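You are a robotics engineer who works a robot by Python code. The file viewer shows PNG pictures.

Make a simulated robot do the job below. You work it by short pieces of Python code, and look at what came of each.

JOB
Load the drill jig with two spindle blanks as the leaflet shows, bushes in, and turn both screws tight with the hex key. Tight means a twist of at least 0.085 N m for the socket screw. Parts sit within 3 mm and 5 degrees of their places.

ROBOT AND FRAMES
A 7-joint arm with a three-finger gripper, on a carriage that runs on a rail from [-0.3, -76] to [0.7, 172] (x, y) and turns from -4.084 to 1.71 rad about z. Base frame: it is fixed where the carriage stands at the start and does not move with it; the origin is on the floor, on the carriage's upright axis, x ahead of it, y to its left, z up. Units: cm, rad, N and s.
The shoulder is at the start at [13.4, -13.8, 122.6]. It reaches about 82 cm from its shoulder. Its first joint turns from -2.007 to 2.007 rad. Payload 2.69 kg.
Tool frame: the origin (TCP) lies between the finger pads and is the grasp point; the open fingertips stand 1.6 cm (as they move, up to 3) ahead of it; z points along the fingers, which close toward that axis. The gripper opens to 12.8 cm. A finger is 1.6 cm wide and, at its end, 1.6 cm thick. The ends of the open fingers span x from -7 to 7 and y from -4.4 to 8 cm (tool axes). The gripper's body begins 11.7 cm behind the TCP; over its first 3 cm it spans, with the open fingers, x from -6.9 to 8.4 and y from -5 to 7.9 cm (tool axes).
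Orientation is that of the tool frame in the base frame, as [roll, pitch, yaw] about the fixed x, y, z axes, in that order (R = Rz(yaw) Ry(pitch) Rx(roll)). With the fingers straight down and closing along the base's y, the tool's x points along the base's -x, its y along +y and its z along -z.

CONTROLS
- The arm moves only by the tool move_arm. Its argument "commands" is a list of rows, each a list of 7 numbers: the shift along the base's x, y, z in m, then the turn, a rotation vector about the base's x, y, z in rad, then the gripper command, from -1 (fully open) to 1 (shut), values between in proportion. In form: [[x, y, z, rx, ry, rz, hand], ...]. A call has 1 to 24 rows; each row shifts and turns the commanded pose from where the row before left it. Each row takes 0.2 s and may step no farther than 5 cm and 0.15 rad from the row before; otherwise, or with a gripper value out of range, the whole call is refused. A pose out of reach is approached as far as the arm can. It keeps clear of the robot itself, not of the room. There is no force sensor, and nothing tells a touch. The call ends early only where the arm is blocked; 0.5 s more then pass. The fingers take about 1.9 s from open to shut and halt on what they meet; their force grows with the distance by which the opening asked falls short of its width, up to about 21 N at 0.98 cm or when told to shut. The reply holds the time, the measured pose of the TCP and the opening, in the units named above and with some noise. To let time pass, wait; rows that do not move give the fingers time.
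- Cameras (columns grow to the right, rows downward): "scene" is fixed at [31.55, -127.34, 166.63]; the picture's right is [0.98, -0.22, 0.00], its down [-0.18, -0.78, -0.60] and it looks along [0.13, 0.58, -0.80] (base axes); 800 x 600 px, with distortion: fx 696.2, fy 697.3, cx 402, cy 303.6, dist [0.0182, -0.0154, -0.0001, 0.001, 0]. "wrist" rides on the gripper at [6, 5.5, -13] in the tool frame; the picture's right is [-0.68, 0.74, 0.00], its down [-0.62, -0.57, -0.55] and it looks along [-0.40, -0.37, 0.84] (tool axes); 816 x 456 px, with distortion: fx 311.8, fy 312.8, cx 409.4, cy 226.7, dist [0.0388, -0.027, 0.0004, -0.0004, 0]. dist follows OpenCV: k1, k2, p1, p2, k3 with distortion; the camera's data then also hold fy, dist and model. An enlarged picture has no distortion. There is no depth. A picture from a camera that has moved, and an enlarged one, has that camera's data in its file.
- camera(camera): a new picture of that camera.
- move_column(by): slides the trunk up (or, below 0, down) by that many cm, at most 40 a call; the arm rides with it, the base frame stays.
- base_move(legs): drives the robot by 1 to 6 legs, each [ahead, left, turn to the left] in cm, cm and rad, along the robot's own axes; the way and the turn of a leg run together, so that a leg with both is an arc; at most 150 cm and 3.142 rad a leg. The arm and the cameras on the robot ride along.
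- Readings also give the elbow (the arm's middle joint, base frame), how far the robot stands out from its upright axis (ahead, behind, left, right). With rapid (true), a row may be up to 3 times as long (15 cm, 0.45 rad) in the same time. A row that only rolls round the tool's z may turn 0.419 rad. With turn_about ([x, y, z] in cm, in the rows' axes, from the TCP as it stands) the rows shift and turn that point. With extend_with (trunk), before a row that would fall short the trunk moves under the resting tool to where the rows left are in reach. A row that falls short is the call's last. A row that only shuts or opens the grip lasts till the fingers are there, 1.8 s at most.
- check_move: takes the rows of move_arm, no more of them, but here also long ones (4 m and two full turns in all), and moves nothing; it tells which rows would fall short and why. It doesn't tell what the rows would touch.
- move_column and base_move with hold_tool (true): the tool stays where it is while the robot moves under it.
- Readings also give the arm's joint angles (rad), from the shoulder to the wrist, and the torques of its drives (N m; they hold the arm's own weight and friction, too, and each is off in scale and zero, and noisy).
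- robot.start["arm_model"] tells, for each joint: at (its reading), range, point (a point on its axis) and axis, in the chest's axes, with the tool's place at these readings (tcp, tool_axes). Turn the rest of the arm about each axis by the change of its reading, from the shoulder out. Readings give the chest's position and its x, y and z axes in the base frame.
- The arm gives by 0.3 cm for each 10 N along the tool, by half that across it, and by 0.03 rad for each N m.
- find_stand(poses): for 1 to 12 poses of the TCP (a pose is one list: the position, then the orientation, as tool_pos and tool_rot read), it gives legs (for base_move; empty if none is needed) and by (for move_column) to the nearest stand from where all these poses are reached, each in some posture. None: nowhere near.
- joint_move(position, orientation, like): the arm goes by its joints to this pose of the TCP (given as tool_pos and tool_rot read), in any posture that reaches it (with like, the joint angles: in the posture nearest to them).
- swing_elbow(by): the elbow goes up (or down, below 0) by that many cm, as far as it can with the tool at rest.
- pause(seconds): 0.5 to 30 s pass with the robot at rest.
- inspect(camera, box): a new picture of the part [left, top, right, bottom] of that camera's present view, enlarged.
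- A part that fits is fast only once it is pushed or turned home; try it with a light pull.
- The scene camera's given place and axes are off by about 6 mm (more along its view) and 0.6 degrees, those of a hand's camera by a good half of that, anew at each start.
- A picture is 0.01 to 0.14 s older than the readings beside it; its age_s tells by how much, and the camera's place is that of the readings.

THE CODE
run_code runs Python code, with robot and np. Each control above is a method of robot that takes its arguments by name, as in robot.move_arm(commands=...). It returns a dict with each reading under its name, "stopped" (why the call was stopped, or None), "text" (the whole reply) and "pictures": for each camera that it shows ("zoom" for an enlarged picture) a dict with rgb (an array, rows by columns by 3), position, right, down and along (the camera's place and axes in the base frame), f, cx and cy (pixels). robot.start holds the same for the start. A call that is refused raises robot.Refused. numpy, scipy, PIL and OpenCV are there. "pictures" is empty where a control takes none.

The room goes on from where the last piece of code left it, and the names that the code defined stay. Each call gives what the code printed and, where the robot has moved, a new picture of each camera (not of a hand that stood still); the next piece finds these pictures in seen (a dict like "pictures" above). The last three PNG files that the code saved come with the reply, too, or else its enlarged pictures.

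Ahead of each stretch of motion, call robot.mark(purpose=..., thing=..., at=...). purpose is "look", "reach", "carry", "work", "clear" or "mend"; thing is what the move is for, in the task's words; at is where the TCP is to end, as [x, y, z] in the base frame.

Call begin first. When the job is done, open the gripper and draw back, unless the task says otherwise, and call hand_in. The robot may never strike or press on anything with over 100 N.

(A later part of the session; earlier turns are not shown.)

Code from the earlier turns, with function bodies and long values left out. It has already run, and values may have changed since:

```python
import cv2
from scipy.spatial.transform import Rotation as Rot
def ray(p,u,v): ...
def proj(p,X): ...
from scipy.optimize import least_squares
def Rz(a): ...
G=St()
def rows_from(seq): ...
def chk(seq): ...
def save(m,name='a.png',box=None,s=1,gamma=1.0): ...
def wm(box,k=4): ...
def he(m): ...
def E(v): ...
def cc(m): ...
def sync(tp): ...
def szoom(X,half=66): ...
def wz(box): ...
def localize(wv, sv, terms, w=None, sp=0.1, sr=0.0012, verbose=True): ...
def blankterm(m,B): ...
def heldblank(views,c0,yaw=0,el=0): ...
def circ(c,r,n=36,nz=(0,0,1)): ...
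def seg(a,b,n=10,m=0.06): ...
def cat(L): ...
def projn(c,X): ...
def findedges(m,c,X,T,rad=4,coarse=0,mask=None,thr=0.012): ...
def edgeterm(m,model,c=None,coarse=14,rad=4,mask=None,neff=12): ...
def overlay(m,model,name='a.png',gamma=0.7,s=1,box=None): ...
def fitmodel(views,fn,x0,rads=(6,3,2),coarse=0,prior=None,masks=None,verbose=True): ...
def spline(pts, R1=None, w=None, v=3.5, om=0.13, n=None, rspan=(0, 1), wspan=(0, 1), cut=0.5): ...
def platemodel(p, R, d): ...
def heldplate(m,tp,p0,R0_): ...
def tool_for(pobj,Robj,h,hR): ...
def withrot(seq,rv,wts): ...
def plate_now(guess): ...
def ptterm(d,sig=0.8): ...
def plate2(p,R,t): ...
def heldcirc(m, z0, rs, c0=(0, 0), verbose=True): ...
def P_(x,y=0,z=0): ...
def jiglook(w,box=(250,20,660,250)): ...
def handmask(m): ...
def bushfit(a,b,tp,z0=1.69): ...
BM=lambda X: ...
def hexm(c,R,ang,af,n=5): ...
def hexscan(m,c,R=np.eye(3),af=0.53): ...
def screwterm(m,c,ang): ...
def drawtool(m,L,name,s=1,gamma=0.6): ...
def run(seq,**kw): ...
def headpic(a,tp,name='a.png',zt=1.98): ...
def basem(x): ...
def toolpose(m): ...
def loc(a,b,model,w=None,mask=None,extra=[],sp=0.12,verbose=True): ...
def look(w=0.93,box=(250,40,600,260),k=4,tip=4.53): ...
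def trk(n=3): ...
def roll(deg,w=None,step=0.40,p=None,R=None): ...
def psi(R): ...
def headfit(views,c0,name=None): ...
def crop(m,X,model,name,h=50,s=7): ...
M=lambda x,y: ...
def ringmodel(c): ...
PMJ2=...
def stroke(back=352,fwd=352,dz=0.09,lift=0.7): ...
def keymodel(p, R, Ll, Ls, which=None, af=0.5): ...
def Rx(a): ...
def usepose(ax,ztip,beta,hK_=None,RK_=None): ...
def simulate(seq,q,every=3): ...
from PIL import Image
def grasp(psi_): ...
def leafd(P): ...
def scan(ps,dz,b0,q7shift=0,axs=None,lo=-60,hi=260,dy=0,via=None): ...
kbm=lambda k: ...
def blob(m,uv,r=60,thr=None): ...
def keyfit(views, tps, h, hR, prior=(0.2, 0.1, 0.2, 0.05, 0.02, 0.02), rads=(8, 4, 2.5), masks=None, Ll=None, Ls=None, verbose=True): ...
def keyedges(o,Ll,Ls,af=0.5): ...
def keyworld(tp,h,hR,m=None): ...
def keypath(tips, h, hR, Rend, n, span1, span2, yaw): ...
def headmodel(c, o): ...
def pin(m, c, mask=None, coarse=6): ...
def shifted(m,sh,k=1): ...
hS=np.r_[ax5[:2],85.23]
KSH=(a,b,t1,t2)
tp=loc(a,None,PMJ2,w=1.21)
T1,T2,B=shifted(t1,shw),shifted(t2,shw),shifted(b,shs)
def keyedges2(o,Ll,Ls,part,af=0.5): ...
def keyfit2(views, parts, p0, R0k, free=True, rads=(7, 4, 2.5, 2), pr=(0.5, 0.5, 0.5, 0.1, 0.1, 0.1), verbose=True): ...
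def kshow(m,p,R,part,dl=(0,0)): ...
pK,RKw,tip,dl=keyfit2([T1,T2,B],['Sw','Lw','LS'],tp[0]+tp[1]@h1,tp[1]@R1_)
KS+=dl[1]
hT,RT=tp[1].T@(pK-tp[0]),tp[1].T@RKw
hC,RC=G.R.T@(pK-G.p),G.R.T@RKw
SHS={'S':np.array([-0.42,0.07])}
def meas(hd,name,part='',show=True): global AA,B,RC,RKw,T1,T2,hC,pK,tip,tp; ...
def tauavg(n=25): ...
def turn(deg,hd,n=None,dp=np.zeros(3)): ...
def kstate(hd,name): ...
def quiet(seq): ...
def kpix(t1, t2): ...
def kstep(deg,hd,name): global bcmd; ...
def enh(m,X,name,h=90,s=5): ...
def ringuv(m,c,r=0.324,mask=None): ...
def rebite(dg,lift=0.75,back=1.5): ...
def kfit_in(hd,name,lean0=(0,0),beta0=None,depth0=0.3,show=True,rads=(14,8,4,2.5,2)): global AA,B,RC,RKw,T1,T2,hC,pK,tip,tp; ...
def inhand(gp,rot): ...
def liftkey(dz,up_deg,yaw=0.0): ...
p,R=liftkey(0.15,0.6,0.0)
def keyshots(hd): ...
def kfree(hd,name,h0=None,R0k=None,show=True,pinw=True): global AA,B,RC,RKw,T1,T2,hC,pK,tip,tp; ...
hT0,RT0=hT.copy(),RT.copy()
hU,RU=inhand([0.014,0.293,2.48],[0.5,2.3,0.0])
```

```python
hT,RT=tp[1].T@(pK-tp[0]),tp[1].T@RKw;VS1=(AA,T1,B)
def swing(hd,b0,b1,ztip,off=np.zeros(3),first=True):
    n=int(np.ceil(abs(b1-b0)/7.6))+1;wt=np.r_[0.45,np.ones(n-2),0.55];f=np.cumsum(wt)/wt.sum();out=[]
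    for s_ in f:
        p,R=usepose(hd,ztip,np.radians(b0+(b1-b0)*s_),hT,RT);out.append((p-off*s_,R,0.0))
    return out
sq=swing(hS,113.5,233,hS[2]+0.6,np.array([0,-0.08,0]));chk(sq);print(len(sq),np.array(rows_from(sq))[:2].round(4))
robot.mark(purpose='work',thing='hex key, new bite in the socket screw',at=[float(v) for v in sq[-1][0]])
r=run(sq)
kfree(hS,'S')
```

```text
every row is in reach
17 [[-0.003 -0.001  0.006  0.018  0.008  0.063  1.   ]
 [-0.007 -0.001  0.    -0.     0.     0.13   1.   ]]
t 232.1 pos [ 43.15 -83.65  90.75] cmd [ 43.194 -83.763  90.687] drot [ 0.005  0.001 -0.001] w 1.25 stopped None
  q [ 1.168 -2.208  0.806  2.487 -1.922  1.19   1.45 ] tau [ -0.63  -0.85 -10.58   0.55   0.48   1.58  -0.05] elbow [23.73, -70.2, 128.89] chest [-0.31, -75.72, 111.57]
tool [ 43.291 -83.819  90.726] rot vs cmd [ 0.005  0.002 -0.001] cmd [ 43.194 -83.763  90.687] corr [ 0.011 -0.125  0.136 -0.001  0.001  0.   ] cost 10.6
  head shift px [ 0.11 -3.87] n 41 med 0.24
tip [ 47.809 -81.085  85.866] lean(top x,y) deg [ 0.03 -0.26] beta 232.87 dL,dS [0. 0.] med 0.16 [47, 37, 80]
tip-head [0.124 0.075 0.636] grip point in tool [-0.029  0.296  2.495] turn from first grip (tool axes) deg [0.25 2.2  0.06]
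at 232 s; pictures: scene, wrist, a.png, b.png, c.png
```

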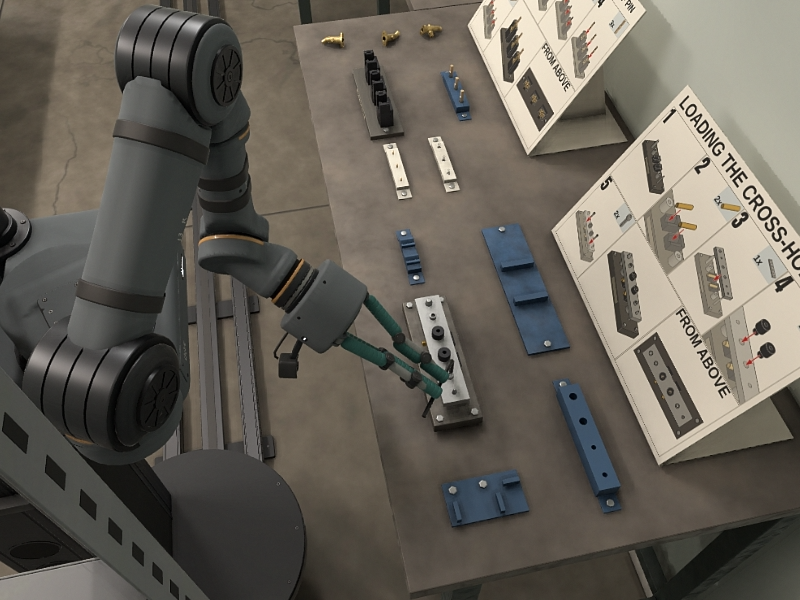

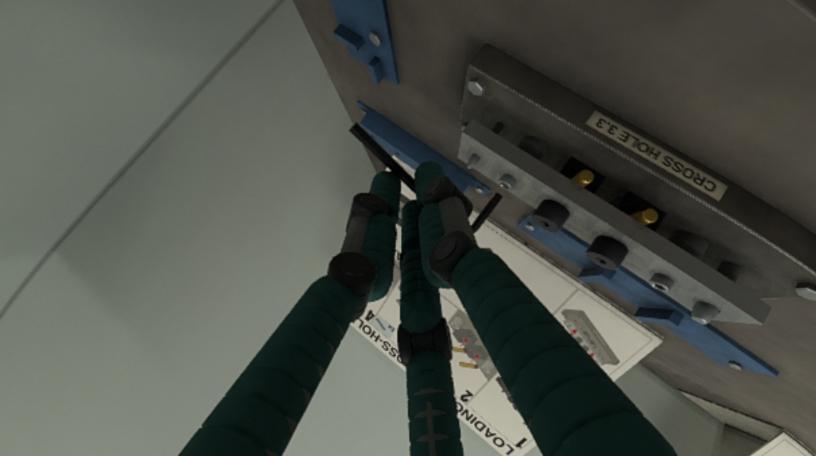

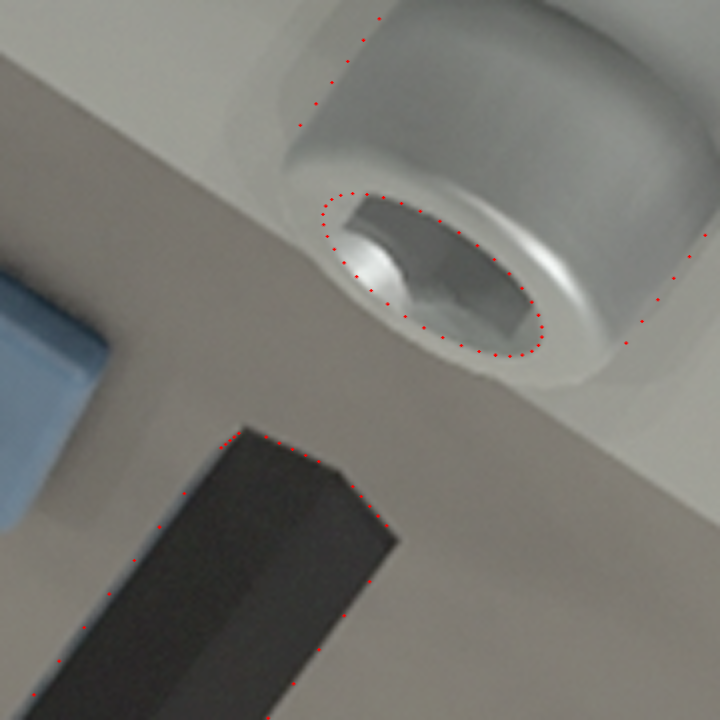

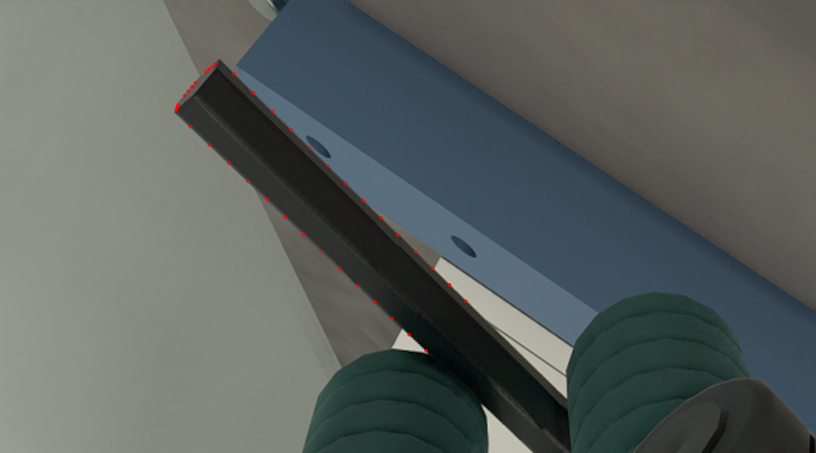

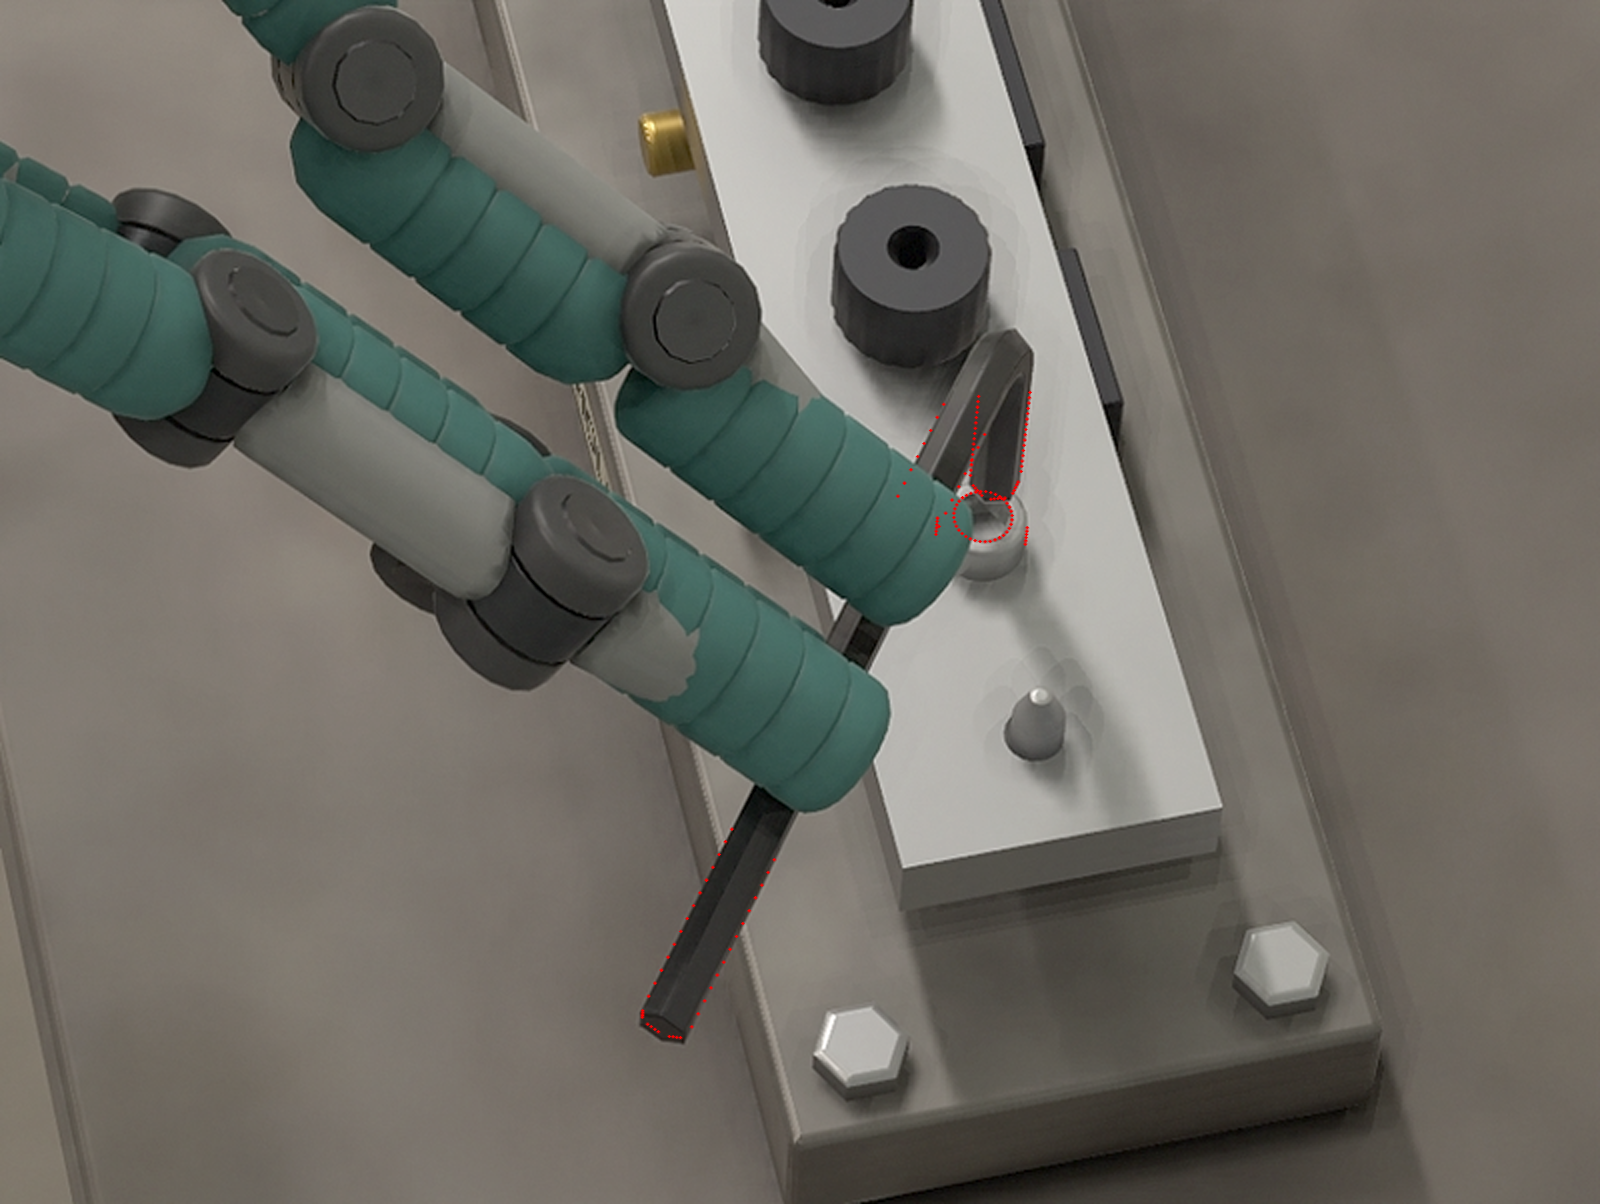

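```python
def sshift(m,hd):
    cm=cc(m);sh=np.zeros(2);k=np.linalg.norm(PMJ2[0]-hd,axis=1)<7;M=(PMJ2[0][k],PMJ2[1][k])
    for rad in (3,2):
        c2=dict(cm,cx=cm['cx']+sh[0],cy=cm['cy']+sh[1]);ok,P,N=findedges(m,c2,*M,rad,0,None)
        Q=projn(cm,M[0][ok]);sh=least_squares(lambda x:np.sum((Q+x-P[ok])*N[ok],1),sh,loss='cauchy',f_scale=0.5).x
    return sh
b_now=szoom(hS+[-2.5,-1,1.5]);b2=keyshots(hS)[1]
print(sshift(KSH[1],hS),sshift(b_now,hS),sshift(b2,hS))
# head position from the two wrist views after the pull
t1n=wz([435,162,571,238]);t1n['fit']=AA['fit']
U=[ringuv(t1n,hS)[0],proj(VS1[1],hS)];cams=[cc(t1n),cc(dict(VS1[1],cx=VS1[1]['cx']-3.3,cy=VS1[1]['cy']+2.12))]
sol=least_squares(lambda X:np.concatenate([proj(c,X)-u for c,u in zip(cams,U)]),hS);print('south head',sol.x,sol.fun.round(2))
u0=ringuv(KSH[2],hS)[0];s0=least_squares(lambda z:proj(cc(KSH[2]),np.r_[sol.x[:2],z])-u0,[85.2]);print('before the pull',s0.x,s0.fun)
hc=sol.x
uv=proj(cc(t1n),hc).astype(int);im=t1n['rgb'][uv[1]-45:uv[1]+45,uv[0]-45:uv[0]+45].astype(np.float32);lo,hi=np.percentile(im,[1,97]);Image.fromarray(cv2.resize(np.clip((im-lo)/(hi-lo)*255,0,255).astype(np.uint8),None,fx=9,fy=9,interpolation=cv2.INTER_CUBIC)).save('a.png');UV0=uv-45
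crop(t1n,hc,cat([hexm(hc-[0,0,0.03],np.eye(3),np.radians(53),0.518,n=2),circ(hc,0.324)]),'b.png',h=45,s=9)
crop(b_now,hc,cat([hexm(hc-[0,0,0.05],np.eye(3),np.radians(53),0.518,n=2)]),'c.png',h=28,s=14)
```

```text
[-0.203 -1.295] [-0.215 -1.235] [ 0.158 -0.976]
south head [ 47.691 -81.182  85.189] [ 0.31 -0.13 -0.01  0.35]
before the pull [85.204] [0.415 0.31 ]
at 232 s; pictures: a.png, b.png, c.png
```

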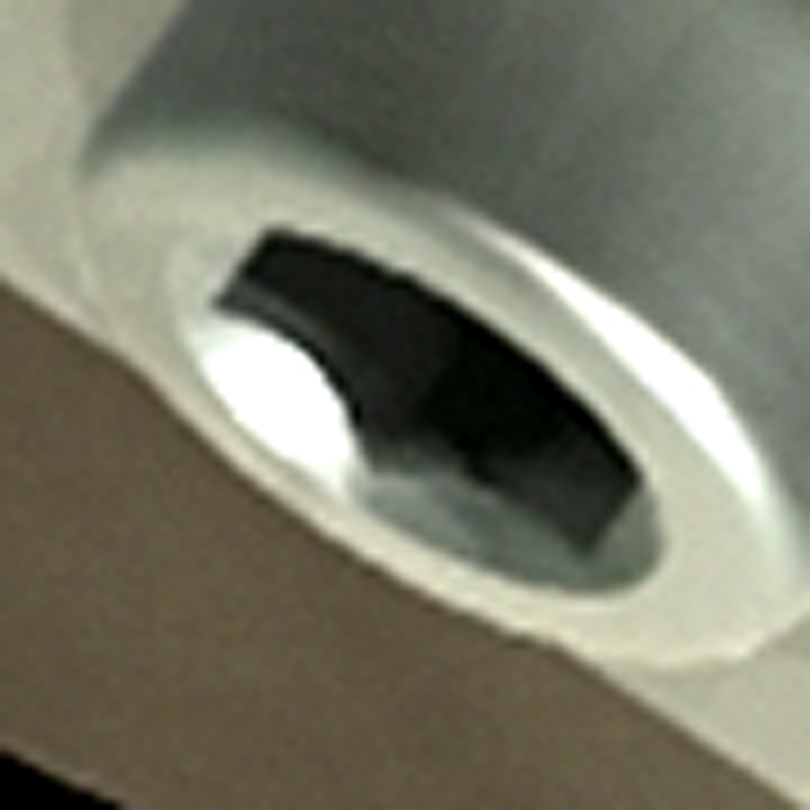

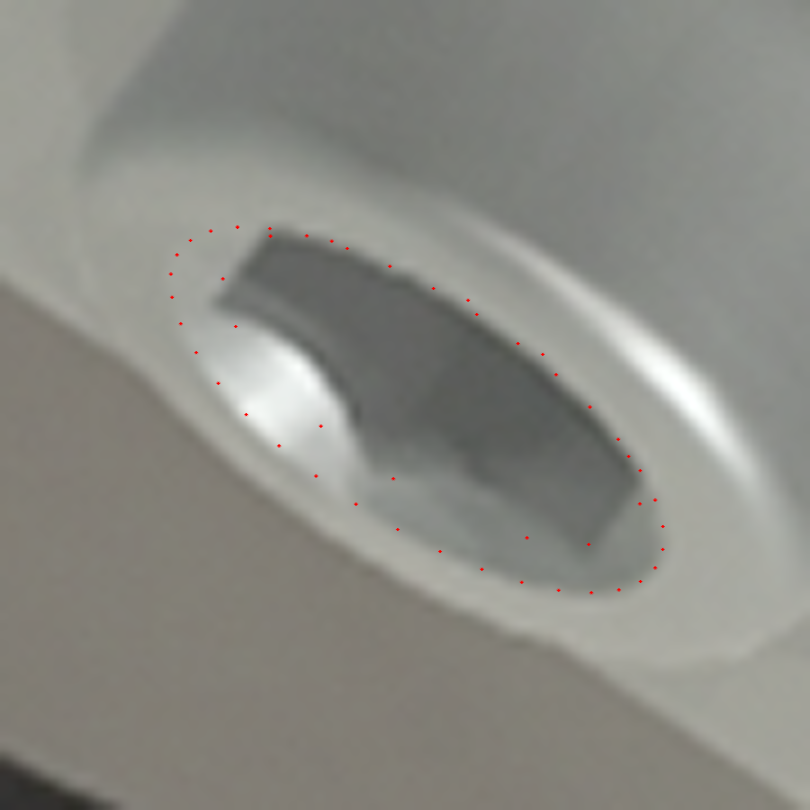

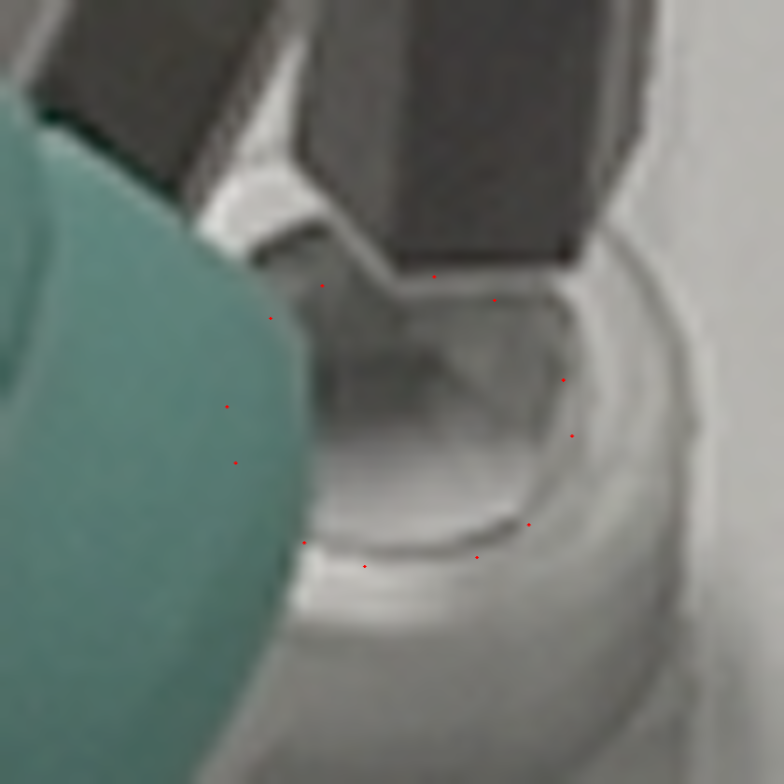

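```python
def hexang(m,c,uvs,a0):
    cm=cc(m)
    def f(x):
        V=np.array([c+[x[1]*np.cos(x[0]+k*np.pi/3),x[1]*np.sin(x[0]+k*np.pi/3),-x[2]] for k in range(6)]);Q=projn(cm,V)
        return np.concatenate([Q[np.argmin(np.linalg.norm(Q-u,axis=1))]-u for u in uvs])
    s_=least_squares(f,[np.radians(a0),0.297,0.027]);print('hex',np.degrees(s_.x[0])%60,s_.x[1:],s_.fun.round(2));return np.degrees(s_.x[0])%60
aS=hexang(t1n,hc,(np.array([(214,303),(372,472),(590,553)])+0.5)/9-0.5+UV0,53)
```

```text
hex 58.71780397884509 [0.298 0.035] [ 0.05  0.09  0.03 -0.2   0.03  0.19]
at 232 s; pictures: none, as the robot has not moved
```

```python
SREF={'S':np.array([-0.42,0.45])-sshift(KSH[1],hS)}
class _S(dict):
    pass
_ks=keyshots
def keyshots(hd):
    a,b,t1,t2=_ks(hd);nm='S' if hd[1]<-76 else 'N';SHS[nm]=SREF[nm]+sshift(b,hd);return a,b,t1,t2
kfree(hS,'S',show=False)
p,R=usepose(hS,hS[2]+0.2,np.radians(237.5),hC,RC);sq=[(p+[0,0,0.25],R,0.0),(p,R,0.0)];chk(sq)
r=run(sq)
kfree(hS,'S')
```

```text
tool [ 43.29  -83.819  90.726] rot vs cmd [ 0.005  0.002 -0.001] cmd [ 43.194 -83.763  90.687] corr [ 0.011 -0.124  0.137 -0.001  0.001  0.   ] cost 11.0
  head shift px [ 0.24 -3.79] n 39 med 0.24
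tip [ 47.801 -81.085  85.869] lean(top x,y) deg [-0.03 -0.21] beta 232.85 dL,dS [0. 0.] med 0.15 [47, 38, 84]
tip-head [0.116 0.075 0.639] grip point in tool [-0.024  0.299  2.483] turn from first grip (tool axes) deg [0.33 2.21 0.07]
every row is in reach
t 233.0 pos [ 43.25 -84.11  90.31] cmd [ 43.311 -84.184  90.26 ] drot [ 0.003 -0.002  0.001] w 1.25 stopped None
  q [ 1.218 -2.227  0.833  2.546 -2.091  1.23   1.527] tau [ -0.48  -0.68 -11.25   0.83   0.56   1.6    0.  ] elbow [23.7, -70.27, 128.33] chest [-0.32, -75.73, 111.57]
tool [ 43.367 -84.265  90.268] rot vs cmd [ 0.001  0.001 -0.001] cmd [ 43.311 -84.184  90.26 ] corr [ 0.083 -0.011  0.026 -0.001  0.001  0.001] cost 9.4
  head shift px [ 0.14 -4.14] n 31 med 0.26
tip [ 47.662 -81.204  85.388] lean(top x,y) deg [0.08 0.09] beta 237.59 dL,dS [0. 0.] med 0.26 [47, 37, 76]
tip-head [-0.023 -0.044  0.158] grip point in tool [-0.036  0.288  2.512] turn from first grip (tool axes) deg [0.17 2.12 0.06]
at 233 s; pictures: scene, wrist, a.png, b.png, c.png
```

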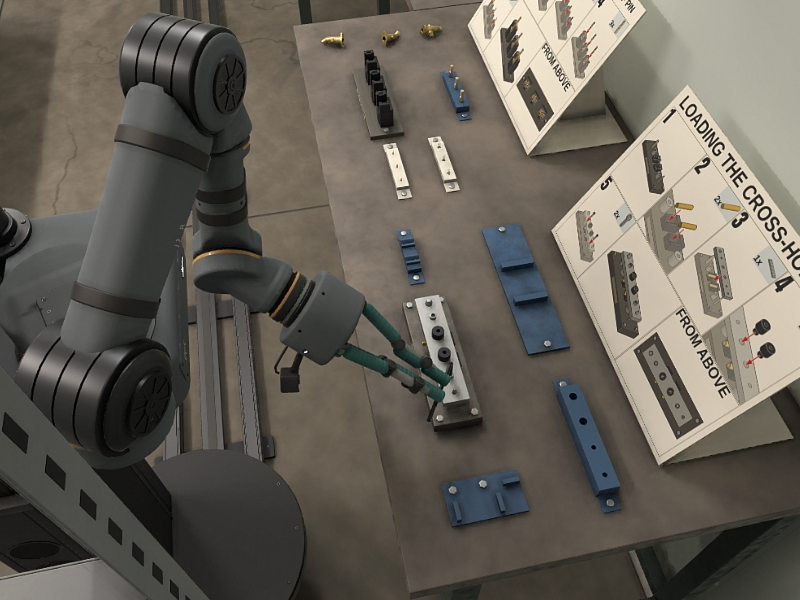

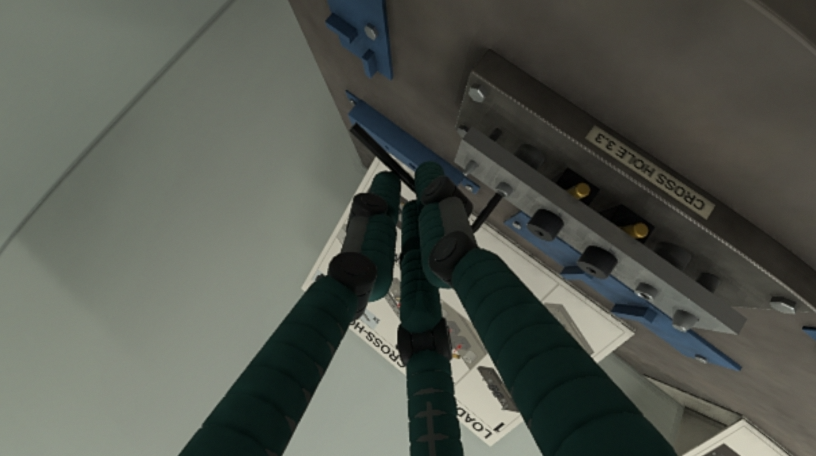

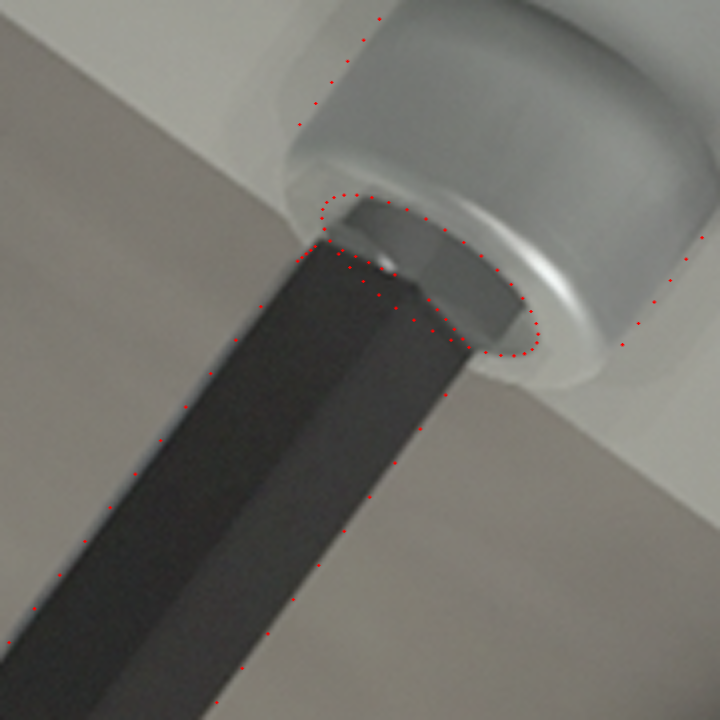

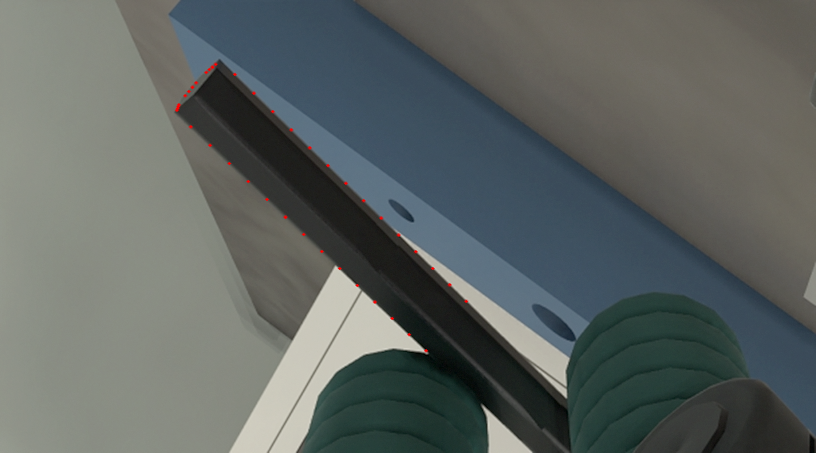

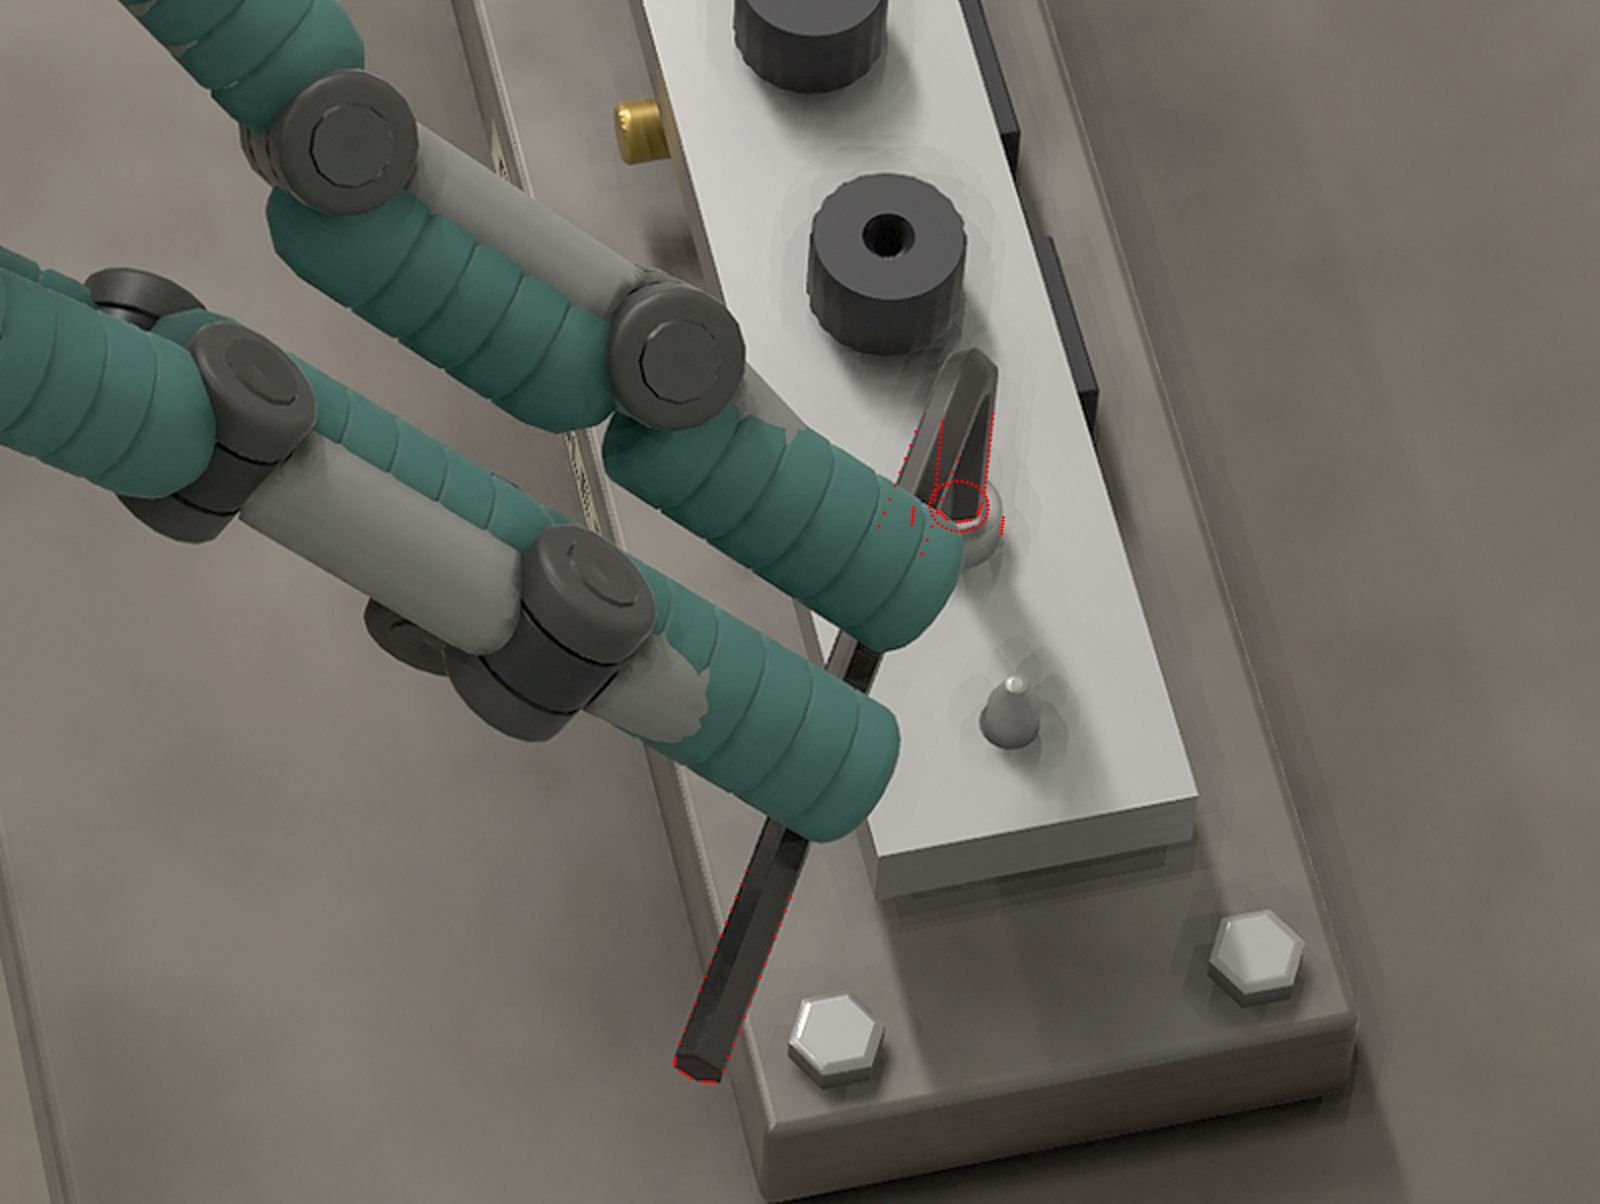

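```python
p=G.p+[0.018,0.042,0]
r=run([(p-[0,0,0.08],G.R,0.0),(p-[0,0,0.2],G.R,0.0),(p-[0,0,0.32],G.R,0.0),(p-[0,0,0.44],G.R,0.0)])
SHS['w']=np.array([0.14,-4.1]);meas(hS,'S','i')
```

```text
t 234.2 pos [ 43.33 -84.2   89.75] cmd [ 43.329 -84.142  89.82 ] drot [0.004 0.003 0.   ] w 1.2 stopped None
  q [ 1.22  -2.227  0.852  2.539 -2.098  1.232  1.539] tau [ -0.33  -1.15 -10.92   0.69   0.63   1.78   0.05] elbow [23.85, -70.39, 127.79] chest [-0.31, -75.72, 111.57]
tool [ 43.397 -84.247  89.828] rot vs cmd [ 0.002  0.002 -0.   ] cmd [ 43.329 -84.142  89.82 ] corr [ 0.123 -0.06   0.094 -0.002  0.001  0.001] cost 10.9
tip [ 47.685 -81.168  84.957] lean(top x,y) deg [ 0.08 -0.08] beta 237.63 dL,dS [ 0. -0.] med 0.16 [32, 36, 70]
tip-head [-0.    -0.008 -0.273] | in tool: origin [-0.053 -0.004  0.008] tip [-0.062 -0.002  0.006] turn (key axes) deg [ 0.06 -0.01 -0.16]
at 234 s; pictures: scene, wrist, a.png, b.png
```

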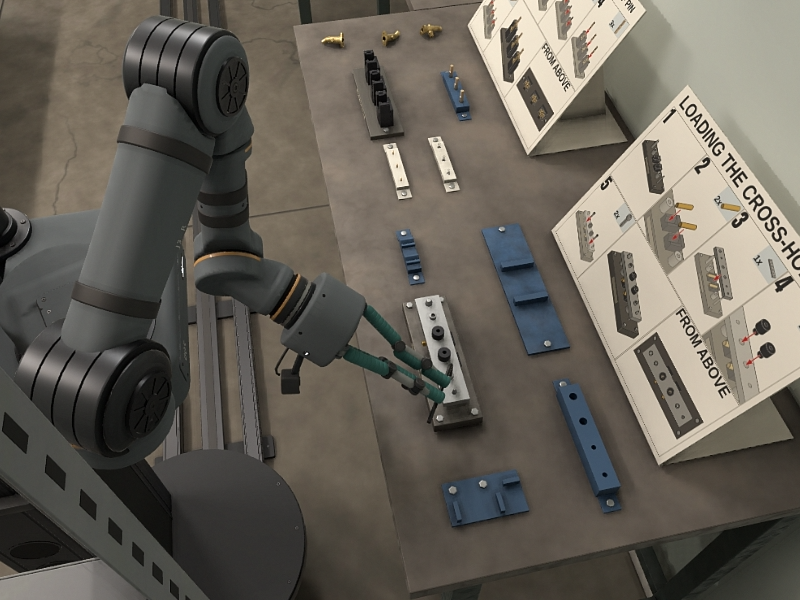

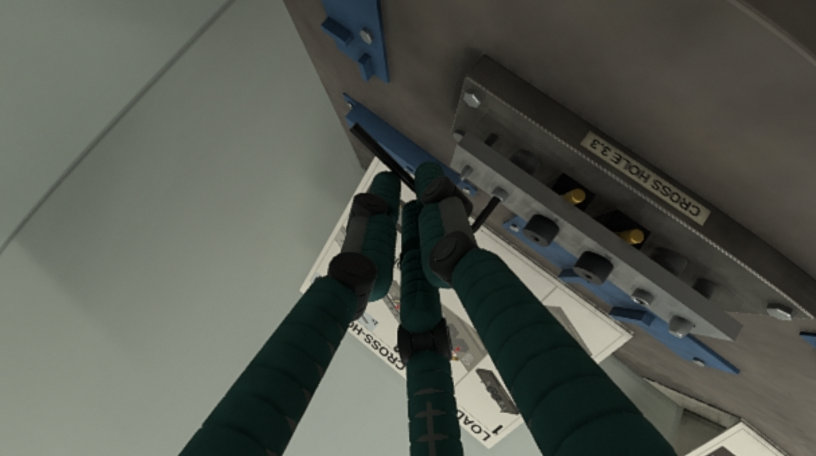

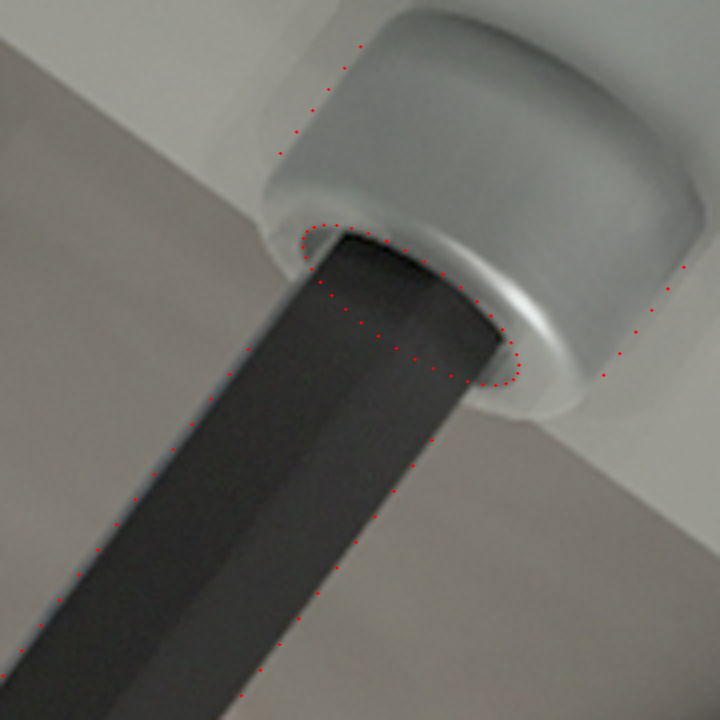

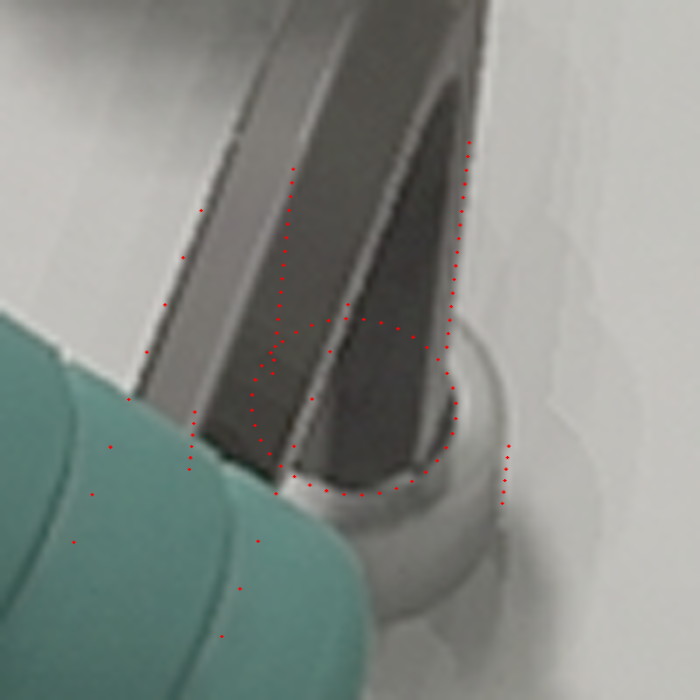

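```python
robot.mark(purpose='mend',thing='hex key, crept toward the fingertips',at=[float(v) for v in G.p+G.R[:,2]*0.3])
r=run([(G.p,G.R,2.1),(G.p+G.R[:,2]*0.3,G.R,2.1)])
kfit_in(hS,'S',lean0=(3*np.cos(np.radians(237.6)),3*np.sin(np.radians(237.6))),beta0=237.6,depth0=0.3)
```

```text
t 235.1 pos [ 43.57 -84.25  89.76] cmd [ 43.551 -84.27   89.664] drot [0.004 0.003 0.   ] w 2.09 stopped None
  q [ 1.22  -2.218  0.857  2.534 -2.108  1.236  1.536] tau [ -0.54  -0.71 -11.34   0.65   0.54   1.64   0.  ] elbow [24.31, -70.09, 127.63] chest [-0.3, -75.72, 111.57]
tool [ 43.619 -84.301  89.706] rot vs cmd [0.002 0.002 0.002] cmd [ 43.551 -84.27   89.664] corr [ 0.221 -0.14   0.122 -0.     0.001  0.   ] cost 10.7
  head shift px [-0.33 -3.4 ] n 37 med 0.25
tip [ 47.529 -81.156  84.839] lean(top x,y) deg [ 6.92 -6.71] beta 234.04 dL,dS [-0. -0.] med 0.67 [29, 9, 15]
tip-head [-0.156  0.004 -0.391] grip point in tool [0.213 0.484 2.483] was [0.015 0.284 2.49 ] turn (key axes) deg [ 9.49  3.56 -1.82]
at 235 s; pictures: scene, wrist, a.png, b.png, c.png
```

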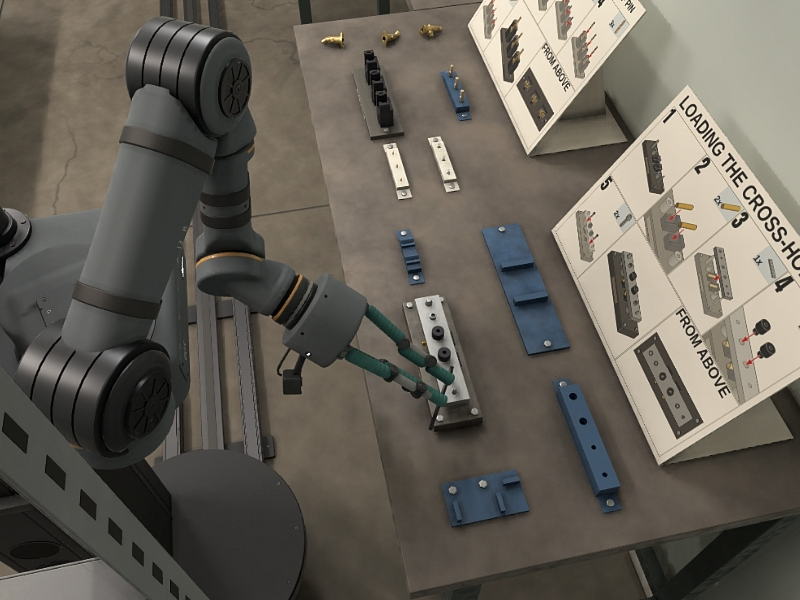

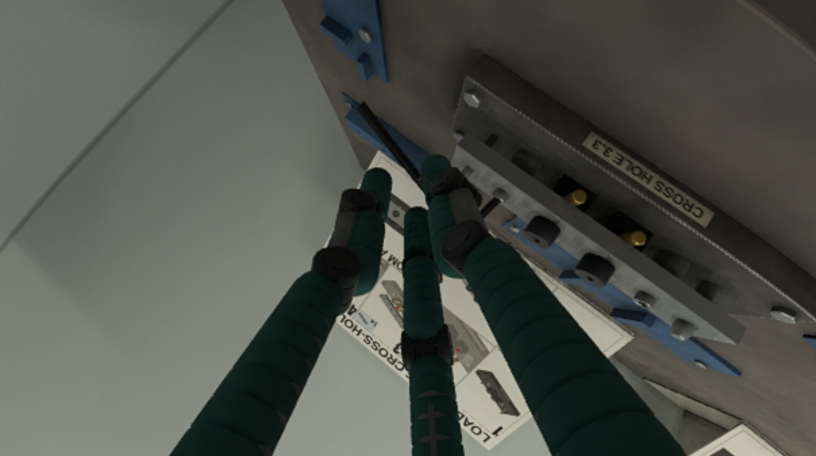

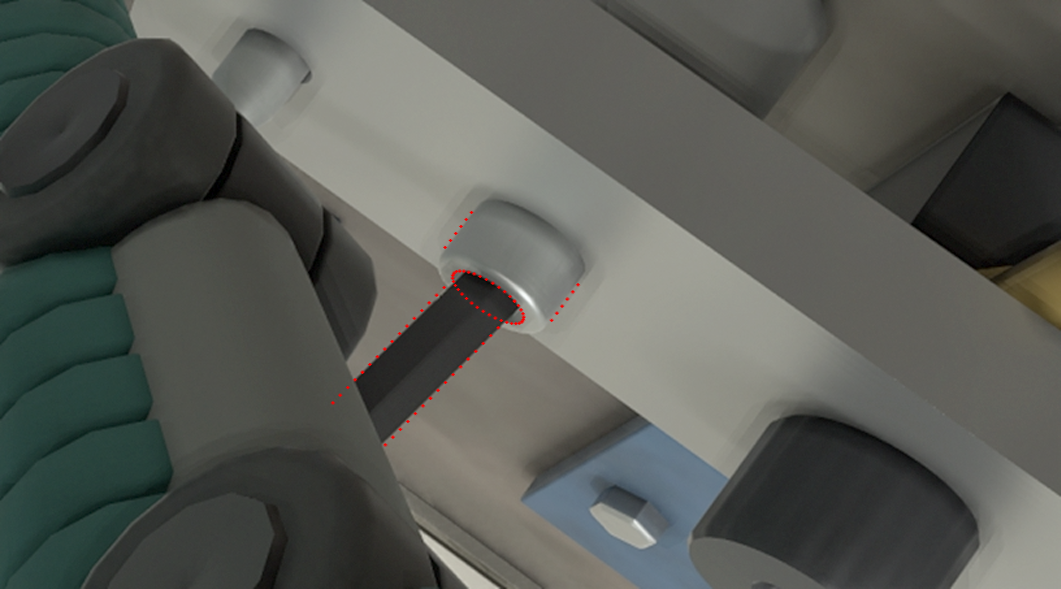

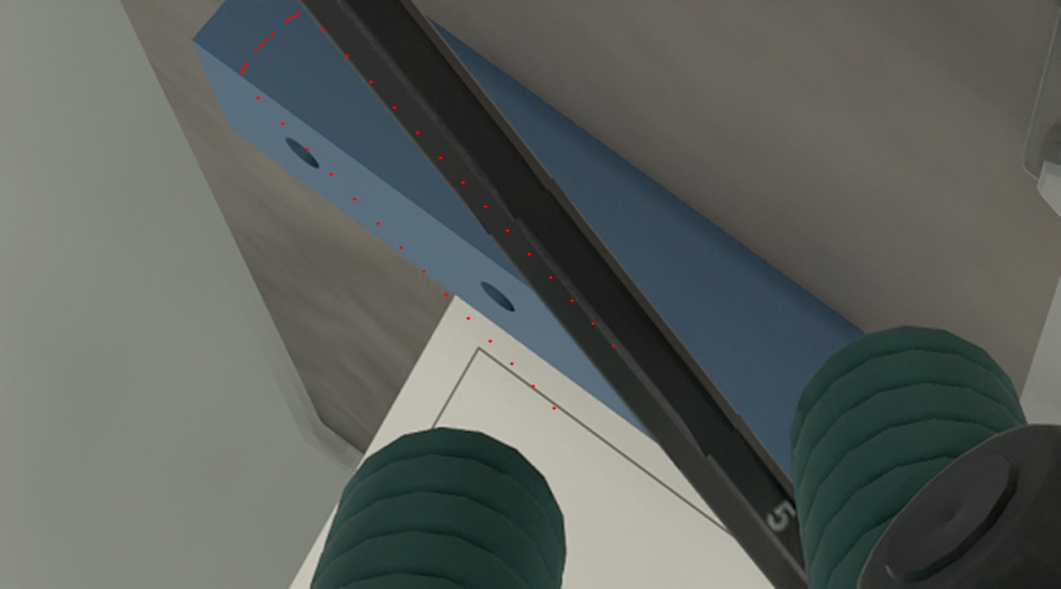

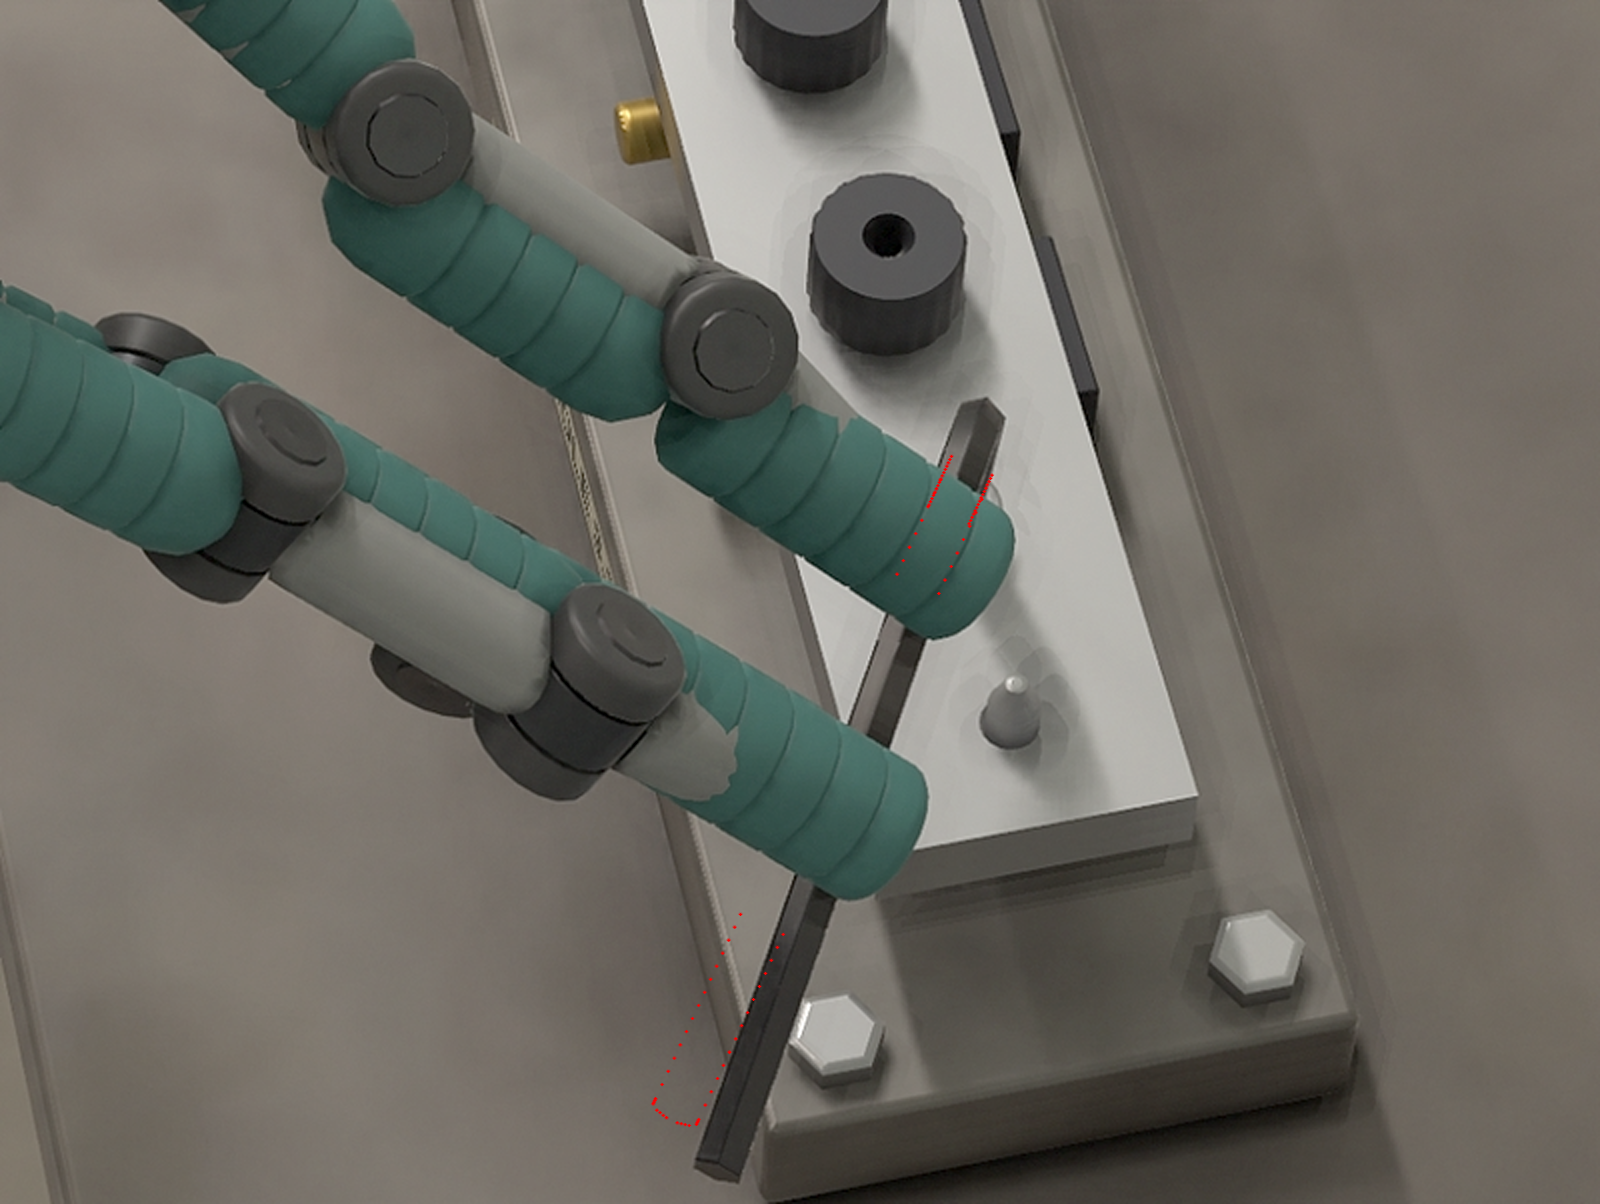

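```python
t5=wz([325,88,461,164]);t5['fit']=AA['fit'];t6=wz([350,135,486,211]);t6['fit']=AA['fit']
wfull=robot.camera(camera='wrist')['pictures']['wrist']
shw=np.array([-0.33,-3.4]);T5,T6=shifted(t5,shw),shifted(t6,shw)
# first guess: tip in the socket, free end by two rays
o1,d1=ray(B,718/2,1166/2);
uvw=proj(cc(T5),hS)*0
save(t5,'a.png',gamma=0.6);save(t6,'b.png',gamma=0.6)
s2=szoom(np.array([45.3,-85,88]),half=45);save(s2,'c.png',gamma=0.6,s=1.5)
```

```text
at 235 s; pictures: a.png, b.png, c.png
```

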